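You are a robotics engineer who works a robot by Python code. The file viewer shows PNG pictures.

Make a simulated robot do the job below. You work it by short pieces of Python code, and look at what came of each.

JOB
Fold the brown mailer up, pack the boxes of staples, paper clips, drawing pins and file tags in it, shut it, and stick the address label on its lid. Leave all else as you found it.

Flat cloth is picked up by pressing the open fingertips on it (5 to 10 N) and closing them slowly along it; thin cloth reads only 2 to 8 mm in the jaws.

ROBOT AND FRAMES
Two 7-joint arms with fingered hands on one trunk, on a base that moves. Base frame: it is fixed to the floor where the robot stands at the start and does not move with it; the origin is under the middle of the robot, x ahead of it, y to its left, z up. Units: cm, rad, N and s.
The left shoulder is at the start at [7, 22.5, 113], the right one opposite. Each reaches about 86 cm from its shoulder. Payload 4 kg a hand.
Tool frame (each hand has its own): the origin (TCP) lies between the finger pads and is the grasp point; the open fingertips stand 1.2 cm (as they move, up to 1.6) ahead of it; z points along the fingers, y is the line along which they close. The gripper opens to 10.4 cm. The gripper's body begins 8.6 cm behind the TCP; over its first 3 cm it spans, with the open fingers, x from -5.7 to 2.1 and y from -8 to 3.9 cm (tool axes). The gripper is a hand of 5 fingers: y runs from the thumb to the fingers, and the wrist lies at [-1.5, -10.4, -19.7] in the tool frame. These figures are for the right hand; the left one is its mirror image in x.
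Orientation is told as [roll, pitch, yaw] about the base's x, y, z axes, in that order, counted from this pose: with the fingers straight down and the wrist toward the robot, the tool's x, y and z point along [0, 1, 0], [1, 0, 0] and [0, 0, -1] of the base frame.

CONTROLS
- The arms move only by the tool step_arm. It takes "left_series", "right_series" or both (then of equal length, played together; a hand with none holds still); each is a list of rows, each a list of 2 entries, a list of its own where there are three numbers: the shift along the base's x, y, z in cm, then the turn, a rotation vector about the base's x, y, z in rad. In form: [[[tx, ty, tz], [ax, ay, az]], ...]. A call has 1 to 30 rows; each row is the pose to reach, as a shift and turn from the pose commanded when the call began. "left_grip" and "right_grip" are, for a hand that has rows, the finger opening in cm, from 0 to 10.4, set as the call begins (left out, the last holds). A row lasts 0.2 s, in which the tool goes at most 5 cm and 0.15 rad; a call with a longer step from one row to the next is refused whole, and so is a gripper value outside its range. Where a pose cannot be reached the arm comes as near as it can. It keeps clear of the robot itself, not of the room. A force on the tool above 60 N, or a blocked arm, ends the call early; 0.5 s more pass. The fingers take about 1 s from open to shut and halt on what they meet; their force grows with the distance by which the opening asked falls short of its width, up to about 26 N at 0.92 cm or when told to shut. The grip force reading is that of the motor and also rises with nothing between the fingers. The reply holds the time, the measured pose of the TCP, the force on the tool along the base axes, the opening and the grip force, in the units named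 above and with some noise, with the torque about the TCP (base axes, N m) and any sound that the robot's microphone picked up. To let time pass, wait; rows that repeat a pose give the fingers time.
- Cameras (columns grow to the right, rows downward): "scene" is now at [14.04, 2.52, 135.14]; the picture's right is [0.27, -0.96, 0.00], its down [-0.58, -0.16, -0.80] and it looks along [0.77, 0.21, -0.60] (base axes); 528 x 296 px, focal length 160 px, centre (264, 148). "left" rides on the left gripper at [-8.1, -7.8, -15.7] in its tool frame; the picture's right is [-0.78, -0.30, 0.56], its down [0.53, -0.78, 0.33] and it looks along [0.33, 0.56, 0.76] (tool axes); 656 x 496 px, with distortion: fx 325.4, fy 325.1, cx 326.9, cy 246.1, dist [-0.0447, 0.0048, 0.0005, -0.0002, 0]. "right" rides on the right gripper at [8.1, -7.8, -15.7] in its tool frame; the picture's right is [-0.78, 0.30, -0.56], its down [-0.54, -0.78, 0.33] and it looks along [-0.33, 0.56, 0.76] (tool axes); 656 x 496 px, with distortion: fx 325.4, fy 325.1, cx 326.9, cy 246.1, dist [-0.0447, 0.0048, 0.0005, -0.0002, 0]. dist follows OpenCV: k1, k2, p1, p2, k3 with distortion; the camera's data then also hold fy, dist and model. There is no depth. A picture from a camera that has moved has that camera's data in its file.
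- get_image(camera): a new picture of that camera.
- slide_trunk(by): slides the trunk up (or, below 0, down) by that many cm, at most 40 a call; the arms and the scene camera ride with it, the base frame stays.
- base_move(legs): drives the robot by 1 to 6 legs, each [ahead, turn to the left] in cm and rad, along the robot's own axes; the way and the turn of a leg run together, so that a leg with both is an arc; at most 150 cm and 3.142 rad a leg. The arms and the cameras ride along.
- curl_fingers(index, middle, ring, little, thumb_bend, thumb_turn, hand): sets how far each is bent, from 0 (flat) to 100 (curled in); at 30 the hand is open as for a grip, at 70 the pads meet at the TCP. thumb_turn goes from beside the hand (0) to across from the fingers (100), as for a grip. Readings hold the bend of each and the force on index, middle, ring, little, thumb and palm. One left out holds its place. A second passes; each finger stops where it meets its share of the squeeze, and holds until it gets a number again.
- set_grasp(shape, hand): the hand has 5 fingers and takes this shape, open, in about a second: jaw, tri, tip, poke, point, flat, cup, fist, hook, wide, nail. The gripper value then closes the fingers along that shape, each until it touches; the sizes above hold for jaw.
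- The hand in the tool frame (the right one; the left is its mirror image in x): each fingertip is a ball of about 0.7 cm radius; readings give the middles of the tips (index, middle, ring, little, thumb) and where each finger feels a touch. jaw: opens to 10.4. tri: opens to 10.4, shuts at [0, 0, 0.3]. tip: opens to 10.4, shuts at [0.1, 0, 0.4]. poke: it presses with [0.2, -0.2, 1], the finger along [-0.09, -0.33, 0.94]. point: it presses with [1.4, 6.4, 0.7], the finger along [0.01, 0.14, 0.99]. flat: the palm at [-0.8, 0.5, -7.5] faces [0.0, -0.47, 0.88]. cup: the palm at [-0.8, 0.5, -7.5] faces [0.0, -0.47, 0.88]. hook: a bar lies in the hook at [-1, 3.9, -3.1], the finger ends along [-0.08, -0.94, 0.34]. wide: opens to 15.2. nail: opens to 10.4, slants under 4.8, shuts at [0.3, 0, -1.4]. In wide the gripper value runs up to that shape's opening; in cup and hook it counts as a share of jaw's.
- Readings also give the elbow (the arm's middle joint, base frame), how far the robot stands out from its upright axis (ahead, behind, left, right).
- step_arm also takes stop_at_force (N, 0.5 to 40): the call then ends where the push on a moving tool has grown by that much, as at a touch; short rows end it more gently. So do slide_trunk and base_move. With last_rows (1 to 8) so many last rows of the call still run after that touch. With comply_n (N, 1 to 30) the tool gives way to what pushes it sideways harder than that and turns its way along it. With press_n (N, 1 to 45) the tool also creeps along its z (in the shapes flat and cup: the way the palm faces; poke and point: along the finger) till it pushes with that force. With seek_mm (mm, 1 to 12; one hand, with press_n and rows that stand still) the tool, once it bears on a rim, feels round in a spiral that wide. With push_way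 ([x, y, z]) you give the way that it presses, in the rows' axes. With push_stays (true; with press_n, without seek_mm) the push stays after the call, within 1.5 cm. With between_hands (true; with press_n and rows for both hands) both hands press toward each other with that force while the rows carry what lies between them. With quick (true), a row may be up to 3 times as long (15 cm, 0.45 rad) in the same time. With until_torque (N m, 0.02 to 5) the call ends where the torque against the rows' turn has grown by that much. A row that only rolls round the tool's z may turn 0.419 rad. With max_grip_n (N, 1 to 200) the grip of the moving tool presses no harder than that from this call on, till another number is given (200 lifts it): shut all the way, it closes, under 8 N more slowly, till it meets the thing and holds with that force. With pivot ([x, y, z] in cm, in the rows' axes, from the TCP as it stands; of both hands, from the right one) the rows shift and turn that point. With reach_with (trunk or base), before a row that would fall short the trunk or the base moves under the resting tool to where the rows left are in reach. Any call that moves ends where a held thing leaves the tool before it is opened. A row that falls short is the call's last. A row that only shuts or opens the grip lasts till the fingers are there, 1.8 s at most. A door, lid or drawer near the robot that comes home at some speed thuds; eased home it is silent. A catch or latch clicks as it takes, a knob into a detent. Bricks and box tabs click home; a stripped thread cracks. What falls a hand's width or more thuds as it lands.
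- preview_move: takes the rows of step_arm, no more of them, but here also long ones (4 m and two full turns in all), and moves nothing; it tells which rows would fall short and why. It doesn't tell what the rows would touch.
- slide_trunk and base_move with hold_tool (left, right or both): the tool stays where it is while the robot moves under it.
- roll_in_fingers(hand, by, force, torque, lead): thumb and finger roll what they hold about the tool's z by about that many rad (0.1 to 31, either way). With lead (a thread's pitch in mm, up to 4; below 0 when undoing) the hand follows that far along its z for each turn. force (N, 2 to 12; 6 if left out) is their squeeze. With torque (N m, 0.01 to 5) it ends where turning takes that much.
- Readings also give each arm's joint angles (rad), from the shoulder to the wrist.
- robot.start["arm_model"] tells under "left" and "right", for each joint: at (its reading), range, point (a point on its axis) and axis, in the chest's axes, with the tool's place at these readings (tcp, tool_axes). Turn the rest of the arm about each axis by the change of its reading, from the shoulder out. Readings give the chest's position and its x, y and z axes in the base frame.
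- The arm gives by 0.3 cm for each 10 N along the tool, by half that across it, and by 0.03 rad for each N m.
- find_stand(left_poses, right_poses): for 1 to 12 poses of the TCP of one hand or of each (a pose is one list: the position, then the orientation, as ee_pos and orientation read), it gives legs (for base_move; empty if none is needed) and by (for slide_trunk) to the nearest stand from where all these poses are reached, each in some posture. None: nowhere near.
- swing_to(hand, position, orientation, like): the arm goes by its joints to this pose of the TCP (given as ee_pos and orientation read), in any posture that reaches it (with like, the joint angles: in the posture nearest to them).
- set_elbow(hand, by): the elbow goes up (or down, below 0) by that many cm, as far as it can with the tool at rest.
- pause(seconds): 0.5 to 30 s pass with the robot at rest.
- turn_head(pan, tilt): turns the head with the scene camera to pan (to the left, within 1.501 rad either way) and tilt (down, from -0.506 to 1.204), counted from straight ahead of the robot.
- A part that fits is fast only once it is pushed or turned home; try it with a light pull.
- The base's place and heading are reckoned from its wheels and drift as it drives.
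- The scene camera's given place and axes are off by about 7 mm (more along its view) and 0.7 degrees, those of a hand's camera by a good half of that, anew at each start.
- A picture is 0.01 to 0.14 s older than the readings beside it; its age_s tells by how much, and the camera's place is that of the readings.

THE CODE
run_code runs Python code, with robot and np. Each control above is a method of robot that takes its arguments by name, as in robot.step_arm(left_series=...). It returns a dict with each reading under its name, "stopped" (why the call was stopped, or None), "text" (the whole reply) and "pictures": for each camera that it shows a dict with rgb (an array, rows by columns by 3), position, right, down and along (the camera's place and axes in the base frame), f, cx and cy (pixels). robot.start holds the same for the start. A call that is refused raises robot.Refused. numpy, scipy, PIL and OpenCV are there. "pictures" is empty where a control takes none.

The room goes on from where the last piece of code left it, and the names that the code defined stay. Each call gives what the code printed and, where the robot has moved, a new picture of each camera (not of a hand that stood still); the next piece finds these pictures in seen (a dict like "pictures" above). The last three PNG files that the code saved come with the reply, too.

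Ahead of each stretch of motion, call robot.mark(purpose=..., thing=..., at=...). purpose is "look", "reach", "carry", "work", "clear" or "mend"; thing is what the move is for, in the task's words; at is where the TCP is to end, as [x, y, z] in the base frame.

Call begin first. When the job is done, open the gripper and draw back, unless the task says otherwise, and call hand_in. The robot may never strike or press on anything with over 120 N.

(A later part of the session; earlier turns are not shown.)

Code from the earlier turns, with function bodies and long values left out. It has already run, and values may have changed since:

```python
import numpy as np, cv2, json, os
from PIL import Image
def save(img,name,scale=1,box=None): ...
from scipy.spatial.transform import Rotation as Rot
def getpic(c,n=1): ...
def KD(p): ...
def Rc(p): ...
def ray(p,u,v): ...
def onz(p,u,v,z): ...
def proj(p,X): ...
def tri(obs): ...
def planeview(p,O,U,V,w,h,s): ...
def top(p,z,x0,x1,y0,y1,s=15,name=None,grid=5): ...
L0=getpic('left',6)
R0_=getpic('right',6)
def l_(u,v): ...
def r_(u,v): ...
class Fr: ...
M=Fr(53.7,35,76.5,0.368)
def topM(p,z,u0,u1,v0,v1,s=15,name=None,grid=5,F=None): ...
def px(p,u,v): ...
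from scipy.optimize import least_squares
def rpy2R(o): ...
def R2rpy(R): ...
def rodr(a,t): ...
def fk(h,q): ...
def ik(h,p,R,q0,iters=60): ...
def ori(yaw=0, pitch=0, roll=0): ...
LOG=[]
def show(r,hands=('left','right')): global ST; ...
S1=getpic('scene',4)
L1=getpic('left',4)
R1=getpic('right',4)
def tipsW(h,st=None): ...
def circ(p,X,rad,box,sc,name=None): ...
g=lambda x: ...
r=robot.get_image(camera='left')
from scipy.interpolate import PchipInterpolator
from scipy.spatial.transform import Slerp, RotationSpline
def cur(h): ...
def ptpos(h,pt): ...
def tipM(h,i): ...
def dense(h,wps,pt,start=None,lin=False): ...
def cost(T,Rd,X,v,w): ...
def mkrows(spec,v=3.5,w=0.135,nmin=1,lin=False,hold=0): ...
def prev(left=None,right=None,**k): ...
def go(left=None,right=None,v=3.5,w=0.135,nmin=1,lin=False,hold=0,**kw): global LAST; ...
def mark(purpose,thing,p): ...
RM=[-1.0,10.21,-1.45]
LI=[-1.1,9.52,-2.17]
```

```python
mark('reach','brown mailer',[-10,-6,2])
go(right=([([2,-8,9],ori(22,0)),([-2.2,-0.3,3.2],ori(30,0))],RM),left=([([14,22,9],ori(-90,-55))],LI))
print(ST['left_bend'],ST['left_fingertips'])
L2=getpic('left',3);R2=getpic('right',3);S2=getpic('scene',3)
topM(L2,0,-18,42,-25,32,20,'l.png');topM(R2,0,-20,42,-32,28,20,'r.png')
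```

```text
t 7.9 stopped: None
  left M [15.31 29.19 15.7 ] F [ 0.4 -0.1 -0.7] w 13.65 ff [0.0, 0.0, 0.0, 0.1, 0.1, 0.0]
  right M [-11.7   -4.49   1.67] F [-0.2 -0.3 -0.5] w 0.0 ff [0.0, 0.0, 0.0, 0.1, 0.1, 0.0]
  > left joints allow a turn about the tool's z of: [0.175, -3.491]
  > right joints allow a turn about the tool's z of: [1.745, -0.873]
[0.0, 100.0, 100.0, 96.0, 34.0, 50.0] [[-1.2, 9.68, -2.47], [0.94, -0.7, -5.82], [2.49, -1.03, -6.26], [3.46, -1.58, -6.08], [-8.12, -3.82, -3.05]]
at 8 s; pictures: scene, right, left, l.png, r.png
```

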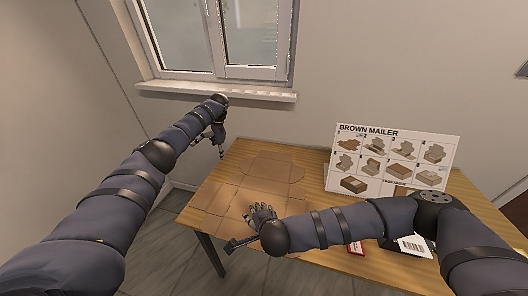

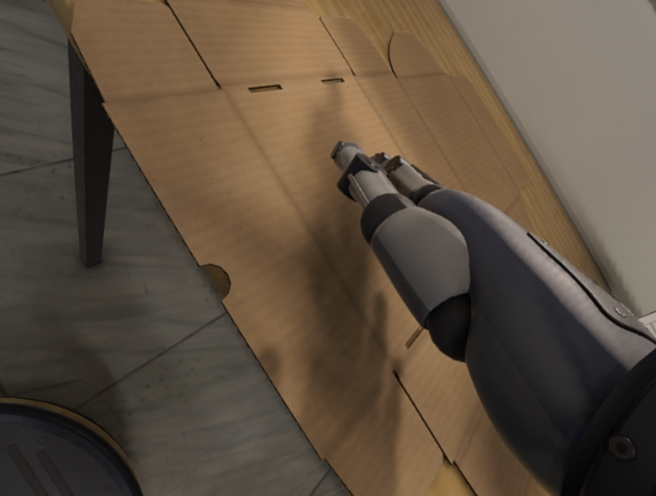

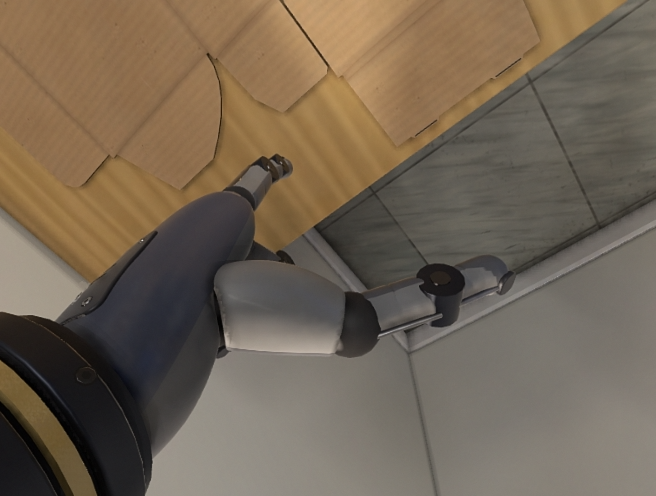

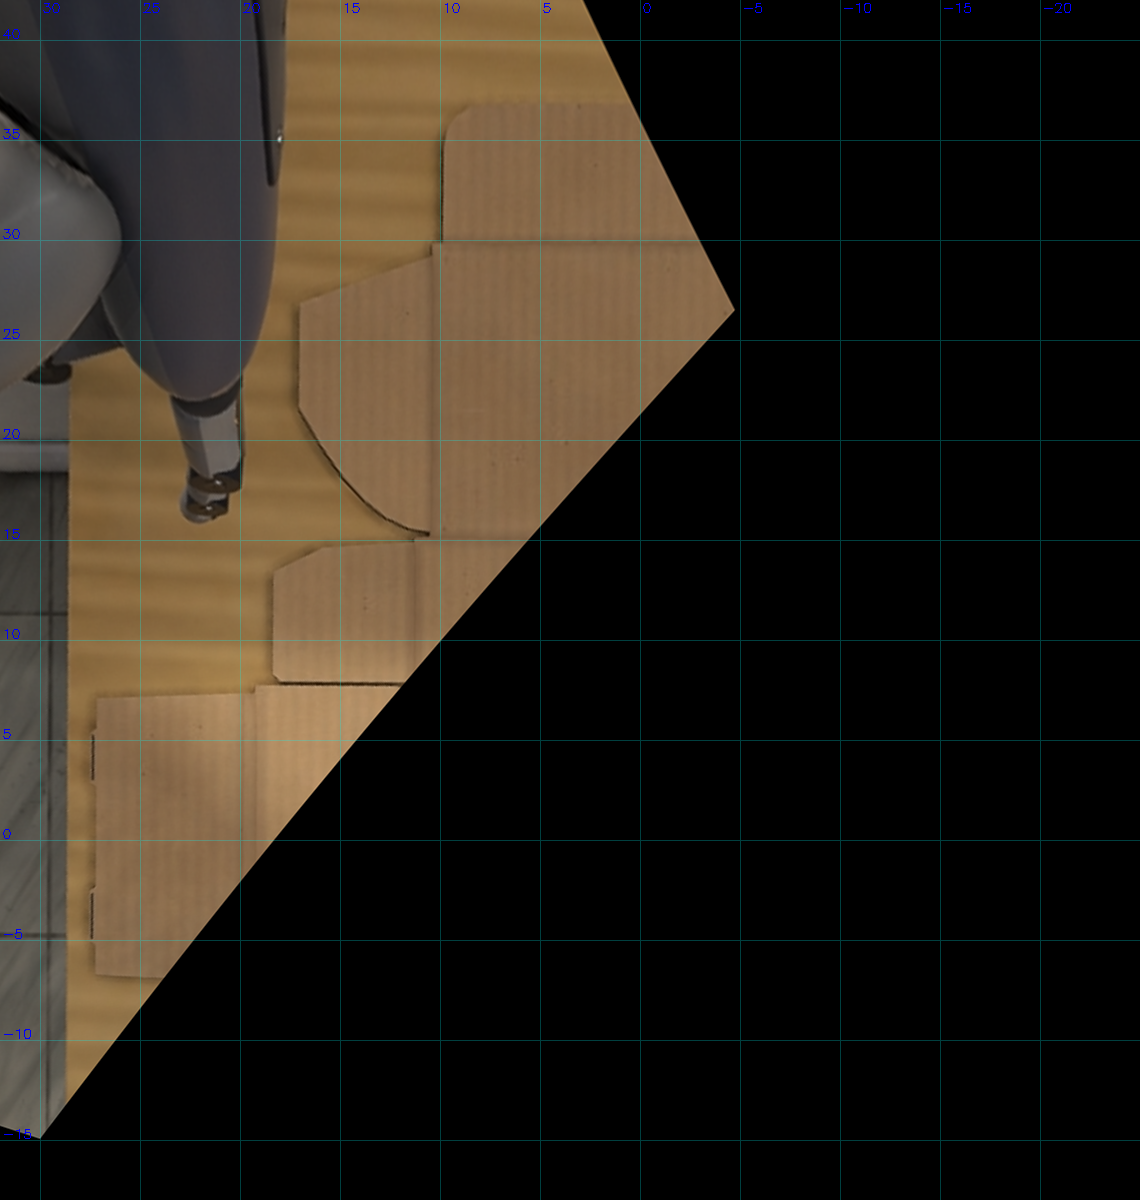

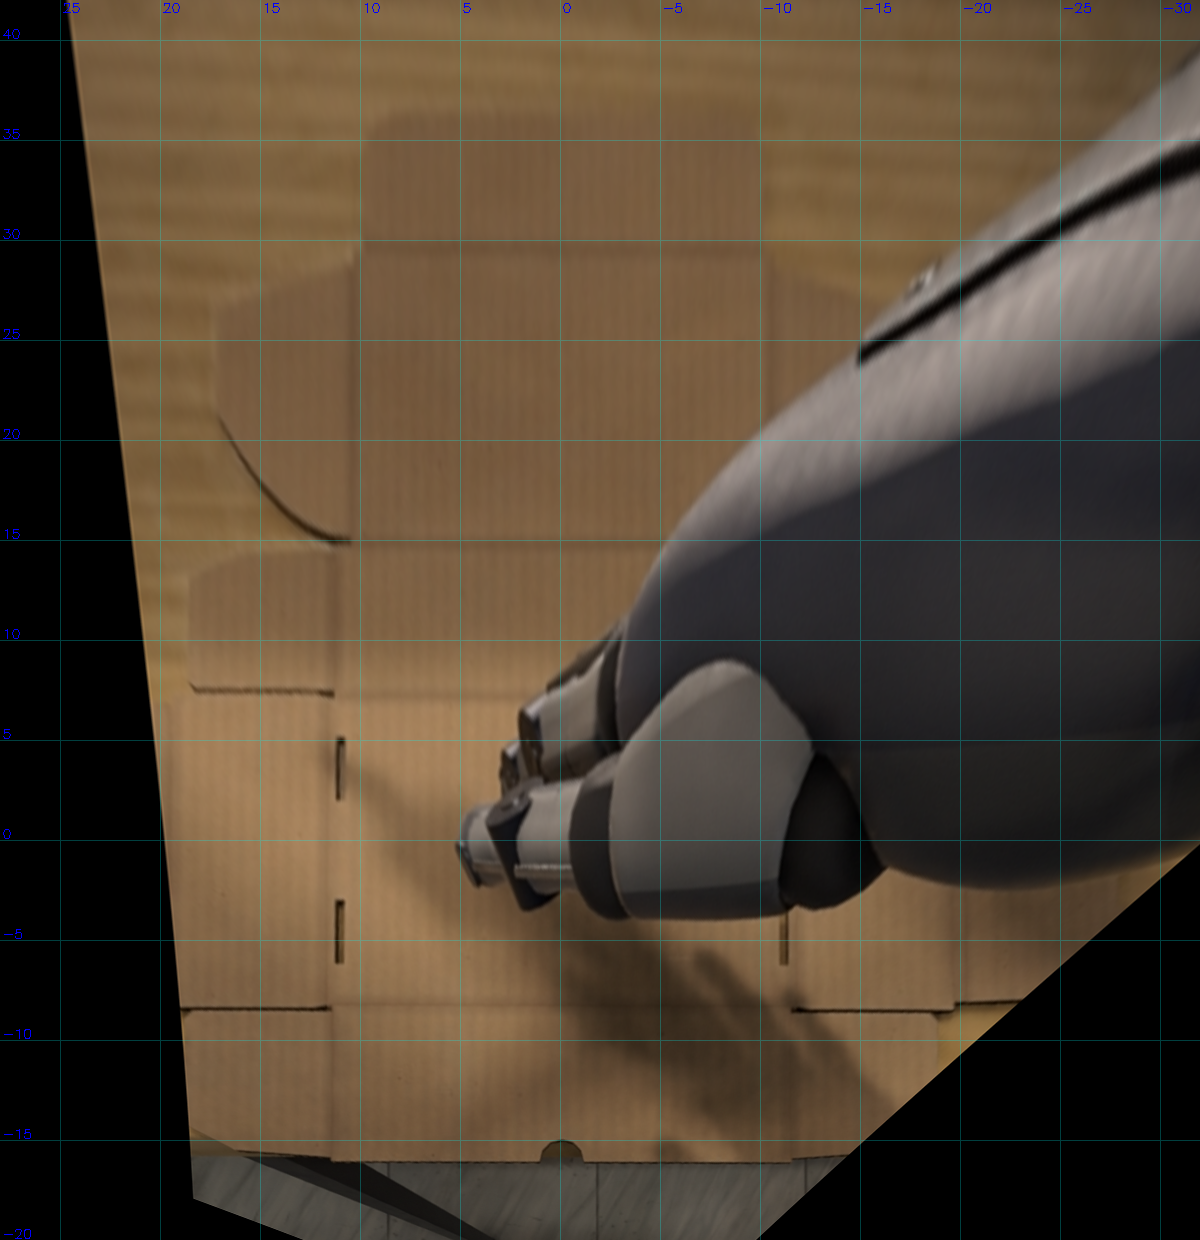

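```python
FT={'sf':(5.5,10.75),'sn':(2.4,10.75),'wing':(7.0,27.0),'step':(7.7,19),'cut':(15.2,10.3),'dfar':(26.8,17),'dnear':(21.7,17),'fw':(-15.1,11.2),'notch':(-14.1,0)}
OBS=[]
def addobs(p,cam,u1,v1,lst,pre=False,s=20):
    for nm,su,sv,c,rw in lst:
        X=M.w([u1-rw/s,v1-c/s,0]); OBS.append((p,cam,pre,nm,su,sv,proj(p,X)[0]))
addobs(L1,'left',42,32,[('sf',1,1,425,731),('sn',1,1,425,794),('sn',-1,1,424,890),('sf',-1,1,424,953),('cut',1,1,434,537),('cut',1,-1,848,537),('wing',1,1,101,703),('wing',-1,1,99,979),('step',1,1,260,688),('step',-1,1,260,993),('dfar',1,1,302,303),('dnear',1,1,301,403),('dfar',1,-1,984,307),('dnear',1,-1,983,405)])
addobs(L0,'left',40,30,[('sf',1,-1,813,689),('sn',1,-1,813,752),('sn',-1,-1,813,850),('sf',-1,-1,813,912),('sn',-1,1,382,852),('sf',-1,1,382,913),('wing',1,-1,1138,660),('wing',-1,-1,1139,940),('step',1,-1,977,646),('step',-1,-1,978,954),('cut',1,-1,804,494),('dfar',1,-1,937,262),('dnear',1,-1,937,365),('wing',1,1,56,662),('notch',1,1,598,1083),('fw',1,-1,819,1104)],True)
addobs(R1,'right',42,15,[('sf',1,-1,513,748),('sn',1,-1,513,812),('sn',-1,-1,513,911),('sf',-1,-1,513,975),('wing',1,-1,845,721),('wing',-1,-1,845,1005),('step',1,-1,682,706),('step',-1,-1,682,1019),('cut',1,-1,506,550),('dfar',1,-1,642,318),('dnear',1,-1,642,424)])
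addobs(R0_,'right',22,-5,[('wing',1,-1,430,314),('wing',-1,-1,433,599),('step',1,-1,268,299)],True)
addobs(L2,'left',42,32,[('cut',1,1,430,534),('dfar',1,1,299,304),('dnear',1,1,298,407),('wing',1,1,96,698),('wing',-1,1,95,974),('step',1,1,255,685)])
addobs(R2,'right',42,28,[('sf',1,1,341,738),('sn',1,1,341,800),('sn',-1,1,339,900),('sf',-1,1,339,963),('sf',-1,-1,784,964),('cut',1,1,351,541),('dnear',1,1,219,418),('fw',1,1,331,1161),('fw',1,-1,792,1162),('notch',1,1,561,1140),('step',-1,-1,955,1010)])
def corr(p,c):
    Rm=Rc(p); q=dict(p); Rn=Rot.from_rotvec(c[3:]).as_matrix().T@Rm
    q['position']=np.array(p['position'])+Rm.T@c[:3]; q['right'],q['down'],q['along']=Rn; return q
st1=LOG[0]
TOBS=[]
for i,(c,rw,b) in {4:(435,440,(310,345)),0:(522,328,(240,180)),1:(400,426,(240,180)),2:(256,492,(240,180))}.items(): TOBS.append((L1,'left',tipsW('left',st1)[i],np.array([c,rw])/7-0.5+b))
for i,(c,rw,b) in {4:(258,410,(250,365)),0:(160,350,(320,180)),1:(286,440,(320,180)),2:(438,509,(320,180))}.items(): TOBS.append((R1,'right',tipsW('right',st1)[i],np.array([c,rw])/7-0.5+b))
names=list(FT)
def res(x,zfix=None):
    C={'left':x[:6],'right':x[6:12]};F1=Fr(*x[12:16]);F0=Fr(x[12]+x[16],x[13]+x[17],x[14],x[15]+x[18]);ft=x[19:].reshape(-1,2)
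    e=[]
    for p,cam,pre,nm,su,sv,uv in OBS:
        a=ft[names.index(nm)];X=(F0 if pre else F1).w([a[0]*su,a[1]*sv,0]);e+=list((proj(corr(p,C[cam]),X)[0]-uv)/0.7)
    for p,cam,X,uv in TOBS: e+=list((proj(corr(p,C[cam]),X)[0]-uv)/3)
    e+=list(x[:3]/0.3)+list(x[3:6]/0.006)+list(x[6:9]/0.3)+list(x[9:12]/0.006)+list(x[16:18]/0.4)+[x[18]/0.01,ft[-1,1]/0.01]
    if zfix: e.append((x[14]-zfix)/0.05)
    return np.array(e)
x0=np.r_[np.zeros(12),53.7,35,76.5,0.368,0,0,0,np.array([FT[n] for n in names]).ravel()]
s=least_squares(res,x0);x=s.x;np.set_printoptions(suppress=True,precision=3,linewidth=160)
print(np.sqrt(np.mean(s.fun**2)),x[:6],x[6:12],x[12:19],dict(zip(names,x[19:].reshape(-1,2).round(2).tolist())),sep='\n')
print(np.sqrt(np.diag(np.linalg.inv(s.jac.T@s.jac)))[:19])
```

```text
0.6534628371047551
[-0.18  -0.002 -0.317  0.001  0.004  0.006]
[ 0.002 -0.122  0.756  0.002  0.004  0.006]
[53.445 34.814 76.379  0.359  0.055  0.378  0.004]
{'sf': [5.6, 10.89], 'sn': [2.46, 10.89], 'wing': [7.03, 27.34], 'step': [7.75, 19.24], 'cut': [15.42, 10.46], 'dfar': [27.03, 17.18], 'dnear': [21.89, 17.17], 'fw': [-15.29, 11.26], 'notch': [-14.23, -0.0]}
[0.076 0.087 0.117 0.002 0.002 0.002 0.079 0.065 0.105 0.002 0.002 0.001 0.045 0.058 0.12  0.001 0.041 0.036 0.002]
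at 8 s; pictures: none, as the robot has not moved
```

```python
CAL={'left':x[:6].copy(),'right':x[6:12].copy(),'scene':np.zeros(6)}
Mold=M
e1=Mold.w([-13.87,-18,0]); uvE=proj(L0,e1)[0]
F0=Fr(x[12]+x[16],x[13]+x[17],x[14],x[15]+x[18])
print('table edge',F0.m(onz(corr(L0,CAL['left']),*uvE,x[14]-0.18)))
M=Fr(x[12],x[13],x[14]-0.18,x[15])
def pic(c,n=3): return corr(getpic(c,n),CAL[c])
print(tipM('right',1))
mark('reach','brown mailer',[-11.7,-4.5,-0.6])
go(right=([([-2.0,-0.2,0.2],)],RM),v=0.6,stop_at_force=4)
print(tipM('right',1),ST['right_fingertips'])
```

```text
table edge [-13.969 -18.356  -0.18 ]
[-1.694 -0.05   3.924]
t 9.9 stopped: None
  left M [15.38 29.39 15.99] F [ 0.5  0.  -1.4] w 14.01 ff [0.1, 0.1, 0.0, 0.0, 0.1, 0.0]
  right M [-11.18  -4.51  -1.2 ] F [-0.4 -0.2  0.3] w 0.0 ff [0.1, 0.4, 0.0, 0.1, 0.0, 0.1]
  > right joints allow a turn about the tool's z of: [1.745, -1.222]
[-1.512 -0.057  0.752] [[1.25, 9.6, -2.59], [-1.04, 10.59, -1.95], [-3.25, 9.77, -2.35], [-5.54, 7.36, -3.34], [4.05, 5.63, -4.66]]
at 10 s; pictures: scene, right, left
```

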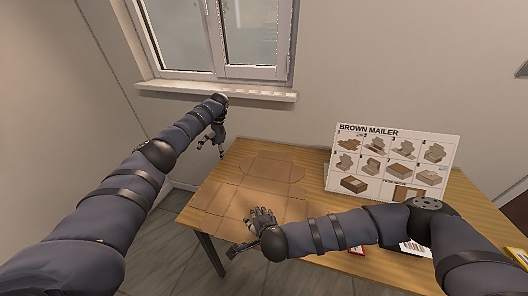

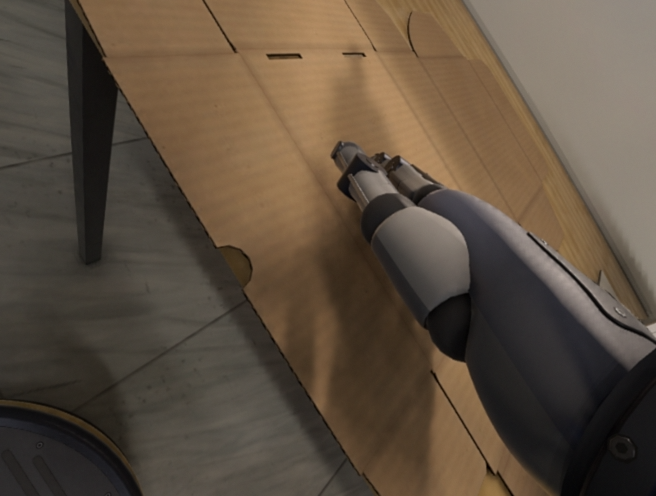

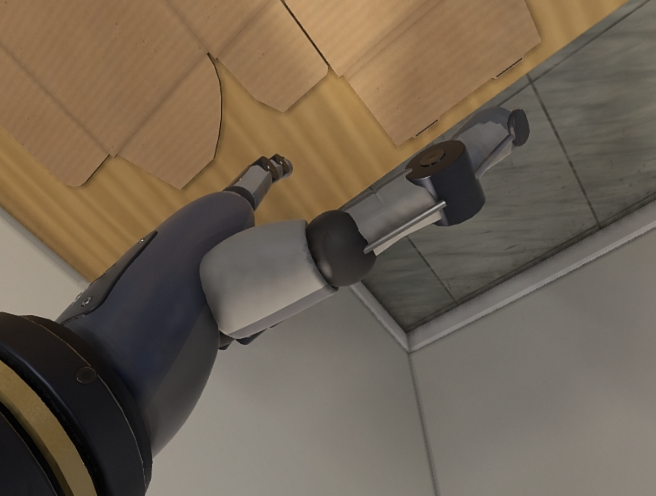

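```python
RM=ST['right_fingertips'][1]
mark('work','brown mailer',[-19.7,-4.5,-1.3])
p=tipM('right',1)
rows=mkrows({'right':([(p+[-8.5,0,0],)],RM)},v=1.2)['right_series']
z=[[0,0,0],[0,0,0]]
r=show(robot.step_arm(right_series=[z]*3+rows+[rows[-1]],press_n=9,push_way=[0,0,-1],push_stays=True))
print(tipM('right',1),ST['right_fingertips'])
L3=pic('left');R3=pic('right')
topM(L3,0.18,-22,38,-15,32,20,'l.png');topM(R3,0.18,-28,32,-30,30,20,'r.png')
```

```text
t 13.0 stopped: None
  left M [15.17 29.5  16.05] F [ 0.1 -0.1  1. ] w 14.07 ff [0.0, 0.0, 0.0, 0.0, 0.0, 0.0]
  right M [-19.33  -4.36  -2.07] F [ 3.7  0.1 10.5] w 9.6 ff [0.2, 8.6, 1.7, 0.0, 0.0, 0.0]
  > right joints allow a turn about the tool's z of: [1.222, -1.92]
[-9.673  0.063  0.417] [[1.23, 9.54, -2.38], [-1.01, 10.66, -2.08], [-3.33, 9.65, -2.3], [-5.38, 7.33, -3.4], [4.05, 5.63, -4.66]]
at 13 s; pictures: scene, right, l.png, r.png
```

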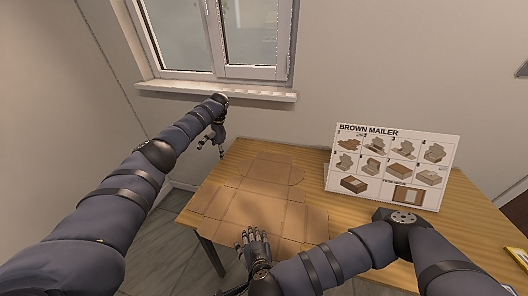

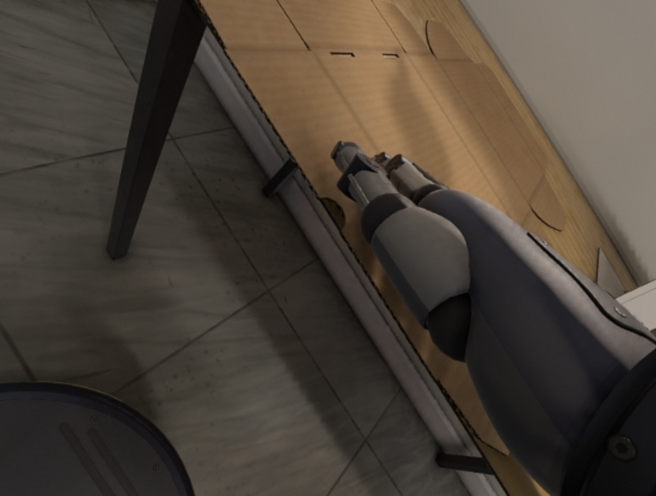

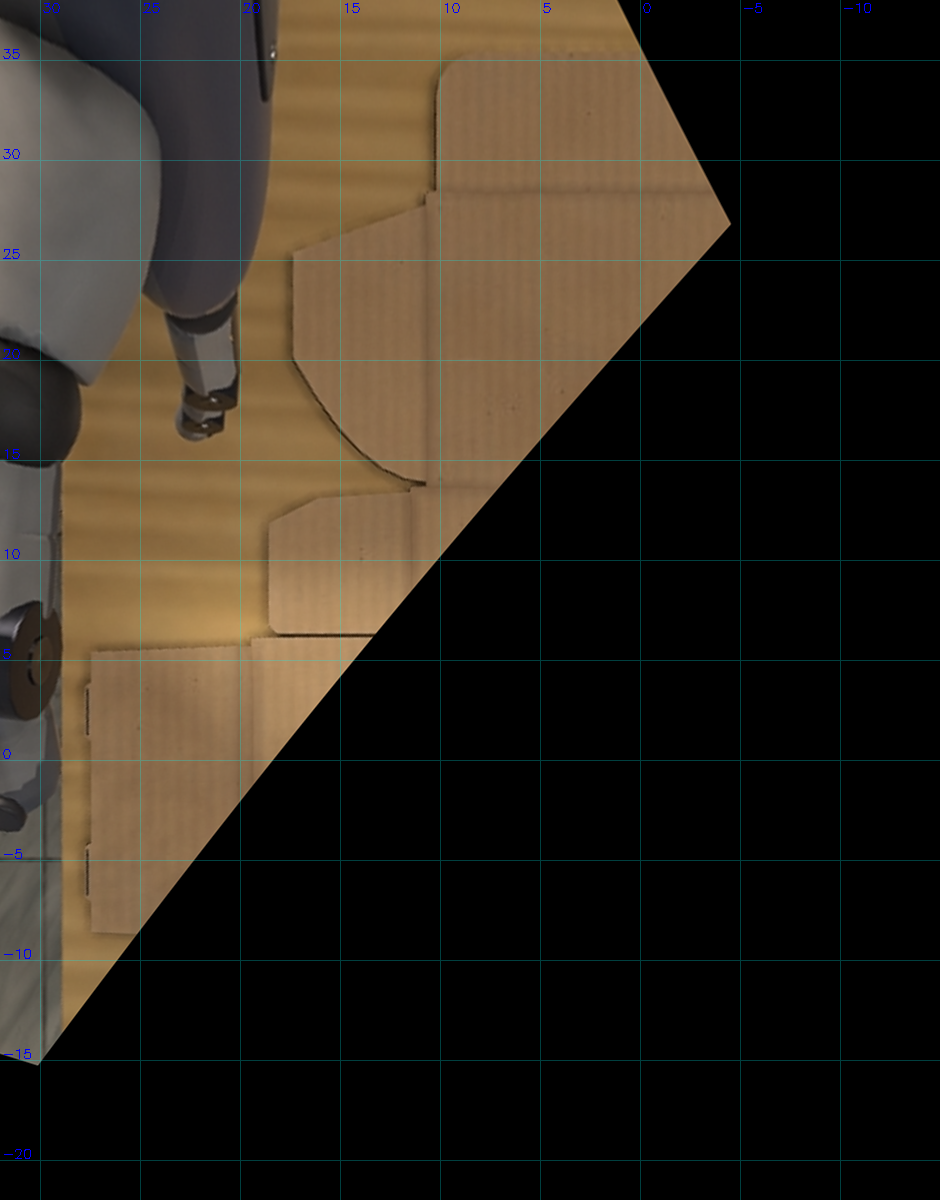

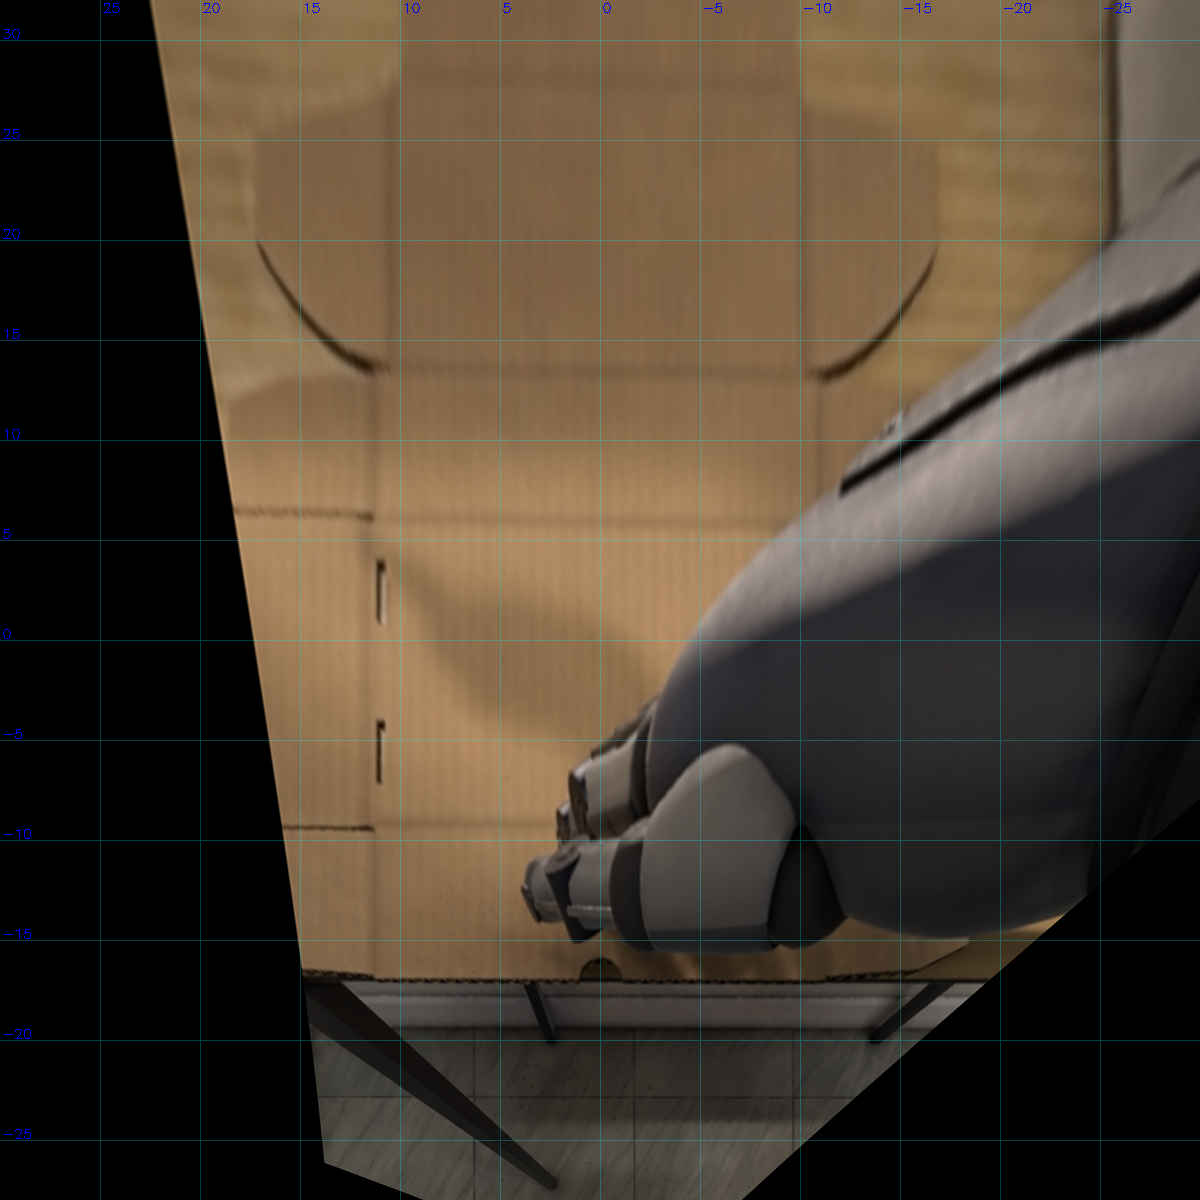

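```python
print(ST['left_bend'],ST['left_fingertips'])
LI=ST['left_fingertips'][0]
RT=np.array([[1.25,9.6,-2.59],[-1.04,10.59,-1.95],[-3.25,9.77,-2.35],[-5.54,7.36,-3.34]]);RM=RT[1]
def frontarc(uh,R,ths,rs,v):
    out=[]
    off=(RT-RM)@R.T
    for t,r_ in zip(np.radians(ths),rs):
        d=np.array([-np.cos(t),0,np.sin(t)]);n=np.array([-np.sin(t),0,-np.cos(t)])
        lead=max(0,(-(off@n)).max()) if t>0.7 else 0
        out.append((np.array([uh,v,0.1])+r_*d+(0.8+lead)*n,R))
    return out
Rs=ori(42,0);print((RT-RM)@Rs.T)
p=tipM('right',1)
w1=[(p+[-1,0,1.5],None),([-17.5,0,2.0],Rs),([-19.5,-1,0],),([-18.7,-1,-2],),([-16.3,-1,-2],)]
prev(right=(w1,RM),left=([([6,14,8],ori(-90,-45)),([0.8,3.5,2],ori(-90,-35))],LI))
Rl=ori(-90,-35);print((np.array(ST['left_fingertips'])-LI)@Rl.T)
```

```text
[0.0, 100.0, 100.0, 100.0, 34.0, 2.0] [[-1.2, 9.68, -2.47], [0.94, -0.7, -5.82], [2.55, -0.91, -6.24], [3.58, -1.01, -6.67], [-10.46, -1.73, -7.59]]
[[-2.268  1.039  0.64 ]
 [ 0.     0.     0.   ]
 [ 0.869 -2.191  0.4  ]
 [ 0.611 -5.505  1.39 ]]
9 rows: right hand would fall short: row 5, 6, 7, 8 (row 5: the arm would meet the robot's body; short by 1.5 cm and 0.035 rad; another posture of the arm reaches the last pose; with reach_with the robot looks for a place from which the rows are in reach)
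left fingertips at the last pose, as now bent (base frame): [[53.0, 38.4, 78.2], [52.8, 45.3, 86.8], [54.2, 45.7, 87.3], [55.3, 45.9, 87.7], [42.1, 41.0, 88.9]]
right fingertips at the last pose, as now bent (base frame): [[35.8, 28.1, 73.8], [38.2, 28.0, 73.5], [39.8, 26.1, 73.7], [40.7, 23.2, 74.9], [31.4, 25.9, 76.3]]
[[ 0.     0.     0.   ]
 [ 2.14   6.581  8.698]
 [ 3.75   6.512  9.162]
 [ 4.78   6.348  9.572]
 [-9.26   6.41  10.739]]
at 13 s; pictures: scene
```

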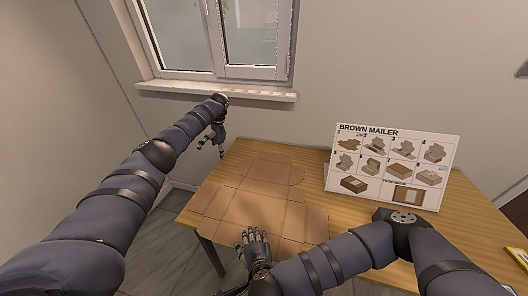

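```python
print(ST['right_joint angles'],M.m(ST['right_elbow']),M.m(ST['left_elbow']),M.m(ST['chest position']))
for yaw,vv,pit in[(50,-1,0),(58,-1,0),(42,-1,-10),(50,3,0),(50,-5,0)]:
    Rs=ori(yaw,pit)
    w1=[(p+[-1,0,1.5],None),([-17.5,vv,2.0],Rs),([-19.5,vv,0],),([-18.7,vv,-2],),([-16.3,vv,-2],)]
    print(yaw,vv,pit,end=' ');prev(right=(w1,RM))
```

```text
[1.18, 0.026, -1.99, 2.047, 0.335, -1.482, 1.721] [-12.856 -37.636  23.771] [-13.941  21.318  32.491] [-50.314 -16.093  36.791]
50 -1 0 7 rows: right hand would fall short: row 5 (row 5: the arm would meet the robot's body; short by 0.4 cm and 0.0 rad; another posture of the arm reaches the last pose; with reach_with the robot looks for a place from which the rows are in reach)
right fingertips at the last pose, as now bent (base frame): [[35.7, 27.7, 73.8], [38.2, 28.0, 73.5], [40.0, 26.4, 73.7], [41.3, 23.5, 74.9], [31.7, 25.0, 76.3]]
58 -1 0 8 rows: every row is in reach
right fingertips at the last pose, as now bent (base frame): [[35.8, 27.4, 73.8], [38.2, 28.0, 73.5], [40.2, 26.6, 73.7], [41.9, 24.0, 74.9], [32.2, 24.1, 76.3]]
42 -1 -10 6 rows: every row is in reach
right fingertips at the last pose, as now bent (base frame): [[35.8, 28.1, 74.0], [38.2, 28.0, 73.4], [39.8, 26.1, 73.8], [40.8, 23.4, 75.4], [31.7, 26.4, 77.1]]
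50 3 0 7 rows: right hand would fall short: row 5 (row 5: the arm would meet the robot's body; short by 0.4 cm and 0.0 rad; another posture of the arm reaches the last pose; with reach_with the robot looks for a place from which the rows are in reach)
right fingertips at the last pose, as now bent (base frame): [[34.3, 31.5, 73.8], [36.8, 31.8, 73.5], [38.6, 30.1, 73.7], [39.9, 27.3, 74.9], [30.3, 28.7, 76.3]]
50 -5 0 7 rows: right hand would fall short: row 5 (row 5: the arm would meet the robot's body; short by 0.5 cm and 0.0 rad; another posture of the arm reaches the last pose; with reach_with the robot looks for a place from which the rows are in reach)
right fingertips at the last pose, as now bent (base frame): [[37.2, 24.0, 73.8], [39.6, 24.3, 73.5], [41.4, 22.6, 73.7], [42.7, 19.8, 74.9], [33.1, 21.2, 76.3]]
at 13 s; pictures: scene
```

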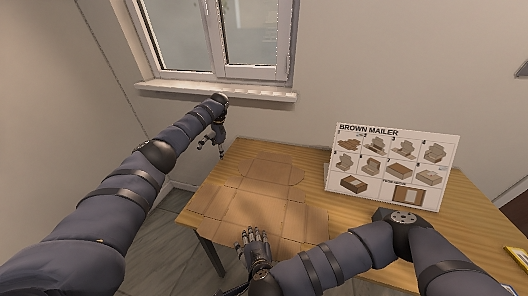

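```python
Rs=ori(53,-5)
w1=[(p+[-1,0,1.6],None),([-18,-1,2.2],Rs),([-20,-1,0],),([-19.6,-1,-3.6],),([-16.9,-1,-3.9],)]
wl=[([6,14,8],ori(-90,-45)),([0.5,3.0,1.8],ori(-90,-35))]
prev(right=(w1,RM),left=(wl,LI),v=2.5)
mark('reach','brown mailer front wall',[-24,-9,-5])
go(right=(w1,RM),left=(wl,LI),v=2.5)
def press(h,n,way=(0,0,-1),rows=5,**k):
    r=show(robot.step_arm(**{h+'_series':[[[0,0,0],[0,0,0]]]*rows},press_n=n,push_way=(M.R@np.array(way,float)).tolist(),push_stays=True,**k));return r
press('left',9,rows=6)
print(tipM('left',0),[tipM('right',i) for i in range(4)])
```

```text
12 rows: every row is in reach
left fingertips at the last pose, as now bent (base frame): [[52.9, 37.8, 78.0], [52.7, 44.7, 86.6], [54.1, 45.2, 87.1], [55.2, 45.4, 87.5], [42.0, 40.4, 88.7]]
right fingertips at the last pose, as now bent (base frame): [[35.2, 27.4, 72.0], [37.6, 27.8, 71.6], [39.6, 26.2, 71.9], [41.0, 23.6, 73.2], [31.4, 24.7, 74.8]]
t 15.9 stopped: None
  left M [ 1.63 12.27  5.28] F [ 0.1  0.2 -0.2] w 14.06 ff [0.1, 0.0, 0.0, 0.0, 0.1, 0.0]
  right M [-24.57  -9.13  -5.36] F [ 0.1 -0.5  0.2] w 0.0 ff [0.0, 0.0, 0.0, 0.1, 0.0, 0.1]
  > left joints allow a turn about the tool's z of: [2.443, -3.316]
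  > right joints allow a turn about the tool's z of: [1.745, -0.873]
t 17.6 stopped: None
  left M [ 1.66 12.08  4.01] F [-1.9  1.   8.2] w 14.08 ff [7.8, 0.1, 0.0, 0.0, 0.0, 0.0]
  right M [-24.59  -9.17  -5.32] F [-0.1 -0.1  0.8] w 0.0 ff [0.0, 0.0, 0.2, 0.0, 0.1, 0.0]
  > left joints allow a turn about the tool's z of: [2.443, -3.316]
[0.508 2.849 0.728] [array([-19.777,  -0.597,  -4.114]), array([-17.425,  -1.147,  -4.711]), array([-15.939,  -3.111,  -4.15 ]), array([-15.605,  -6.266,  -2.852])]
at 18 s; pictures: scene, right, left
```

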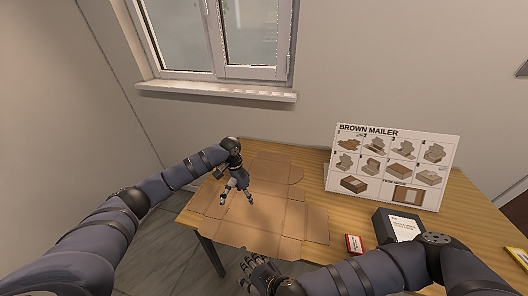

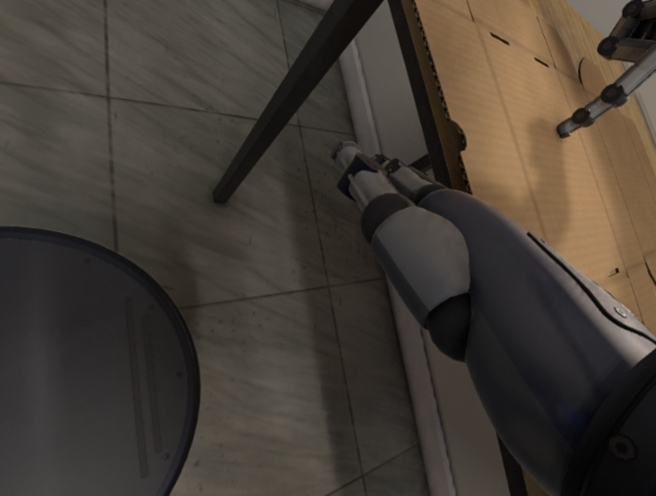

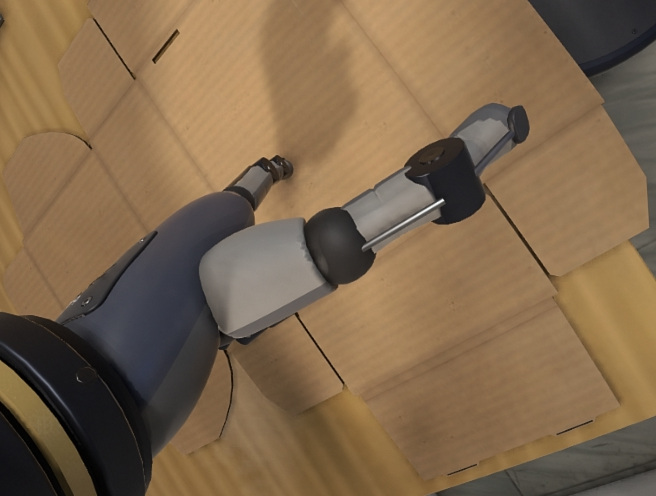

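```python
R4=pic('right',6);L4=pic('left',6)
a=circ(R4,tipsW('left')[0],0.7,(540,95,600,155),11);b=circ(L4,tipsW('left')[0],0.7,(245,140,305,200),11)
Image.fromarray(g(np.hstack([a,b]))).save('l.png')
print(ST['right_fingertips'])
wa=[([-16.9,-1,-1.5],Rs)]+frontarc(-9.3,Rs,[15,35,55,75,95,115],[7.0,6.6,6.0,5.6,5.5,5.5],-1)
print(np.round([w[0] for w in wa],1));prev(right=(wa,RM),v=1.5)
```

```text
[[1.23, 9.54, -2.38], [-0.99, 10.56, -1.91], [-3.35, 9.8, -2.39], [-5.49, 7.32, -3.4], [4.05, 5.63, -4.66]]
[[-16.9  -1.   -1.5]
 [-16.3  -1.    1.1]
 [-15.2  -1.    3.2]
 [-15.3  -1.    3.2]
 [-13.6  -1.    4.8]
 [-11.2  -1.    5.8]
 [ -8.6  -1.    5.8]]
12 rows: every row is in reach
right fingertips at the last pose, as now bent (base frame): [[43.4, 30.6, 82.5], [45.7, 30.9, 81.9], [47.7, 29.5, 82.4], [49.2, 26.7, 83.6], [39.5, 27.8, 85.1]]
at 18 s; pictures: scene, l.png
```

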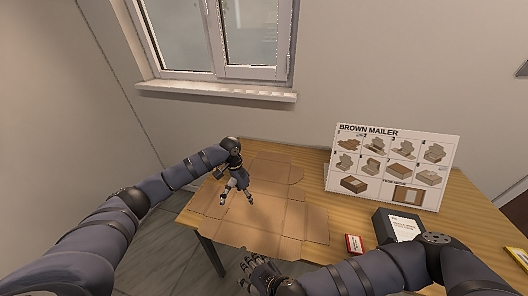

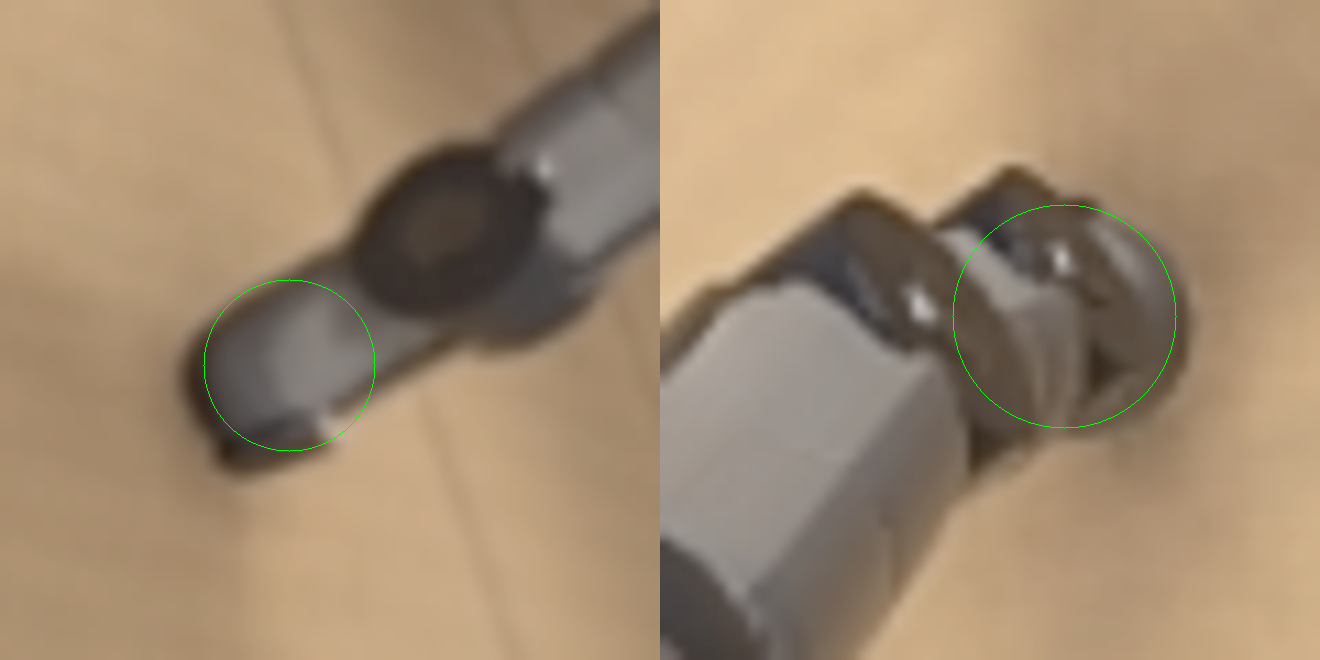

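```python
wa=[([-17.0,-1,-1.5],Rs),([-16.6,-1,1.0],Rs)]+frontarc(-9.3,Rs,[55,75,95,115],[5.6,5.1,4.8,4.6],-1)
print(np.round([w[0] for w in wa],1))
mark('work','brown mailer front wall',[-16.5,-9,3.5])
go(right=(wa,RM),v=1.4)
print([tipM('right',i) for i in range(4)])
```

```text
[[-17.   -1.   -1.5]
 [-16.6  -1.    1. ]
 [-15.1  -1.    2.9]
 [-13.4  -1.    4.3]
 [-11.3  -1.    5.1]
 [ -9.   -1.    5. ]]
t 20.7 stopped: None
  left M [ 1.77 12.29  3.85] F [0.8 2.7 6.7] w 13.91 ff [7.3, 0.1, 0.1, 0.0, 0.0, 0.0]
  right M [-16.32  -8.8    4.09] F [-3.3 -0.7  1.2] w 0.0 ff [0.0, 0.0, 0.1, 2.8, 0.1, 0.1]
  > right joints allow a turn about the tool's z of: [1.92, -3.84]
[array([-11.473,  -0.29 ,   5.612]), array([-9.112, -0.844,  5.056]), array([-7.654, -2.832,  5.604]), array([-6.958, -5.482,  7.685])]
at 21 s; pictures: scene, right
```

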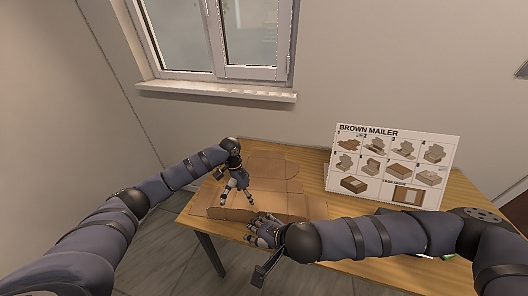

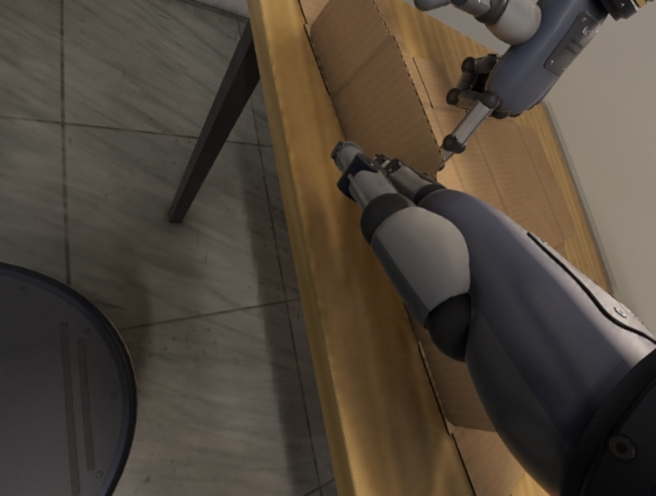

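```python
def T4(R=np.eye(3),t=(0,0,0)):
    A=np.eye(4);A[:3,:3]=R;A[:3,3]=t;return A
def RZ(a): return T4(Rot.from_euler('z',a,degrees=True).as_matrix())
def hinge(t,dirdeg,ang): # child frame: x outward, y along the crease, z inner face normal
    return T4(t=t)@RZ(dirdeg)@T4(Rot.from_euler('y',-ang,degrees=True).as_matrix())
BX=dict(u=-1.65,v=0,yaw=0,z=0.09,tp=0,tr=0,f=0,r=0,efl=0,efr=0,erl=0,err=0,ol=0,orr=0,sl=0,sr=0,il=0,ir=0,lid=0,dl=0,dr=0,t=0)
def frames(b):
    B=T4(t=(b['u'],b['v'],b['z']))@RZ(b['yaw'])@T4(Rot.from_euler('xy',[b['tr'],b['tp']],degrees=True).as_matrix());F={'base':B}
    F['f']=B@hinge((-7.65,0,0),180,b['f']);F['r']=B@hinge((7.65,0,0),0,b['r'])
    F['efl']=F['f']@hinge((0,-11.2,0),-90,b['efl']);F['efr']=F['f']@hinge((0,11.2,0),90,b['efr'])
    F['erl']=F['r']@hinge((0,11.2,0),90,b['erl']);F['err']=F['r']@hinge((0,-11.2,0),-90,b['err'])
    for s,o,sg in(('l','ol',1),('r','orr',-1)):
        F[o]=B@hinge((0,11.45*sg,0),90*sg,b[o]);F['s'+s]=F[o]@hinge((7.8,0,0),0,b['s'+s]);F['i'+s]=F['s'+s]@hinge((0.6,0,0),0,b['i'+s])
    F['lid']=F['r']@hinge((7.65,0,0),0,b['lid'])
    F['dl']=F['lid']@hinge((0,10.46,0),90,b['dl']);F['dr']=F['lid']@hinge((0,-10.46,0),-90,b['dr'])
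    F['t']=F['lid']@hinge((15.0,0,0),0,b['t'])
    return F
ear=np.array([(0,0.3),(6.8,0.3),(7.15,0.65),(7.15,5.95),(4.75,7.15),(0,7.45)])
dust=np.array([(0,0.12),(1.3,0.35),(2.7,1.1),(4.1,2.4),(5.4,4.2),(6.7,6.6),(6.7,11.73),(0,14.1)])
POLY={'base':[(-7.65,-11.45),(7.65,-11.45),(7.65,11.45),(-7.65,11.45)],
'f':[(0,-11.2),(7.65,-11.2),(7.65,-1.05),(6.9,-0.75),(6.6,0),(6.9,0.75),(7.65,1.05),(7.65,11.2),(0,11.2)],'r':[(0,-11.2),(7.65,-11.2),(7.65,11.2),(0,11.2)],
'efl':ear,'err':ear,'efr':ear*[1,-1],'erl':ear*[1,-1],'dl':dust*[1,-1],'dr':dust,
'lid':[(0,-10.46),(15,-10.46),(15,10.46),(0,10.46)],'t':[(0,-10),(5.2,-10),(6.4,-9.6),(7,-8.4),(7,8.4),(6.4,9.6),(5.2,10),(0,10)]}
for o in('ol','orr'):POLY[o]=[(0,-7.75),(7.8,-7.75),(7.8,7.75),(0,7.75)]
for s in'lr':
    POLY['s'+s]=[(0,-7.35),(0.6,-7.35),(0.6,7.35),(0,7.35)]
    POLY['i'+s]=[(0,-7.35),(7.5,-7.03),(7.5,-5.4),(7.75,-5.3),(7.75,-2.8),(7.5,-2.7),(7.5,2.7),(7.75,2.8),(7.75,5.3),(7.5,5.4),(7.5,7.03),(0,7.35)]
def PT(b,panel,x,y,z=0,F=None): return ((F or frames(b))[panel]@[x,y,z,1])[:3]
def overlay(p,b=None,sc=2,box=None,name=None,only=None,gam=0.8):
    b=b or BX;F=frames(b);box=box or(0,0,p['rgb'].shape[1],p['rgb'].shape[0])
    im=np.array(Image.fromarray(p['rgb']).crop(box).resize((int((box[2]-box[0])*sc),int((box[3]-box[1])*sc)),Image.BICUBIC))
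    im=(255*(im/255.)**gam).astype(np.uint8);ov=im.copy()
    pl=[(k,np.array(v,float)) for k,v in POLY.items() if only is None or k in only]
    if only is None or 'base' in only: pl+=[('base',np.array([(2.46*a,10.68*c),(5.6*a,10.68*c),(5.6*a,11.1*c),(2.46*a,11.1*c)])) for a in(1,-1) for c in(1,-1)]
    for k,v in pl:
        v=np.vstack([v,v[:1]]);vv=np.vstack([np.linspace(v[i],v[i+1],6) for i in range(len(v)-1)])
        X=M.w((np.c_[vv,np.zeros(len(vv)),np.ones(len(vv))]@F[k].T)[:,:3])
        Y=(X-p['position'])@Rc(p).T;ok=(Y[:,2]>1)&(np.hypot(Y[:,0],Y[:,1])<1.7*Y[:,2] if 'dist' in p else True)
        uv=(proj(p,X)+0.5-box[:2])*sc-0.5
        col=(0,255,0) if k in('base','f','r','lid') else (255,0,255) if k[0] in'edt' else (0,200,255)
        for i in range(len(uv)-1):
            if ok[i] and ok[i+1]: cv2.line(ov,tuple((uv[i]*16).astype(int).tolist()),tuple((uv[i+1]*16).astype(int).tolist()),col,1,cv2.LINE_AA,4)
    im=(0.4*im+0.6*ov).astype(np.uint8)
    if name: Image.fromarray(im).save(name)
    return im
def fit(obs,keys,b=None,setb=True,prior=None):
    b0=dict(b or BX)
    def rs(x):
        bb={**b0,**dict(zip(keys,x))};F=frames(bb);e=[]
        for o in obs:
            p,pn,xy,uv=o[:4]
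            if np.ndim(xy)==2:
                A=proj(p,M.w([PT(bb,pn,*q,F=F) for q in np.linspace(xy[0],xy[1],30)]));i=min(np.argmin(np.linalg.norm(A-uv,axis=1)),28);d=A[i+1]-A[i];d/=np.linalg.norm(d);q=np.array(uv)-A[i];e+=[d[0]*q[1]-d[1]*q[0],0]
            else: e+=list(proj(p,M.w(PT(bb,pn,*xy,F=F)))[0]-uv)
        return np.r_[e,0.01*(x-np.array([b0[k] for k in keys]))]
    s=least_squares(rs,np.array([b0[k] for k in keys],float));b0.update(dict(zip(keys,map(float,s.x))))
    print({k:round(b0[k],2) for k in keys},'res',np.round(np.linalg.norm(s.fun[:2*len(obs)].reshape(-1,2),axis=1),1))
    if setb: BX.update(b0)
    return b0
def Z(u,v,sc=2,box=(0,0)): return (np.array([u,v])+0.5)/sc-0.5+box[:2]
L5=pic('left');R5=pic('right')
BX['f']=112
overlay(L5,name='l.png');overlay(R5,name='r.png')
overlay(S1,{**BX,'u':0,'f':0},sc=7,box=(170,140,345,275),name='s.png');
```

```text
at 21 s; pictures: l.png, r.png, s.png
```

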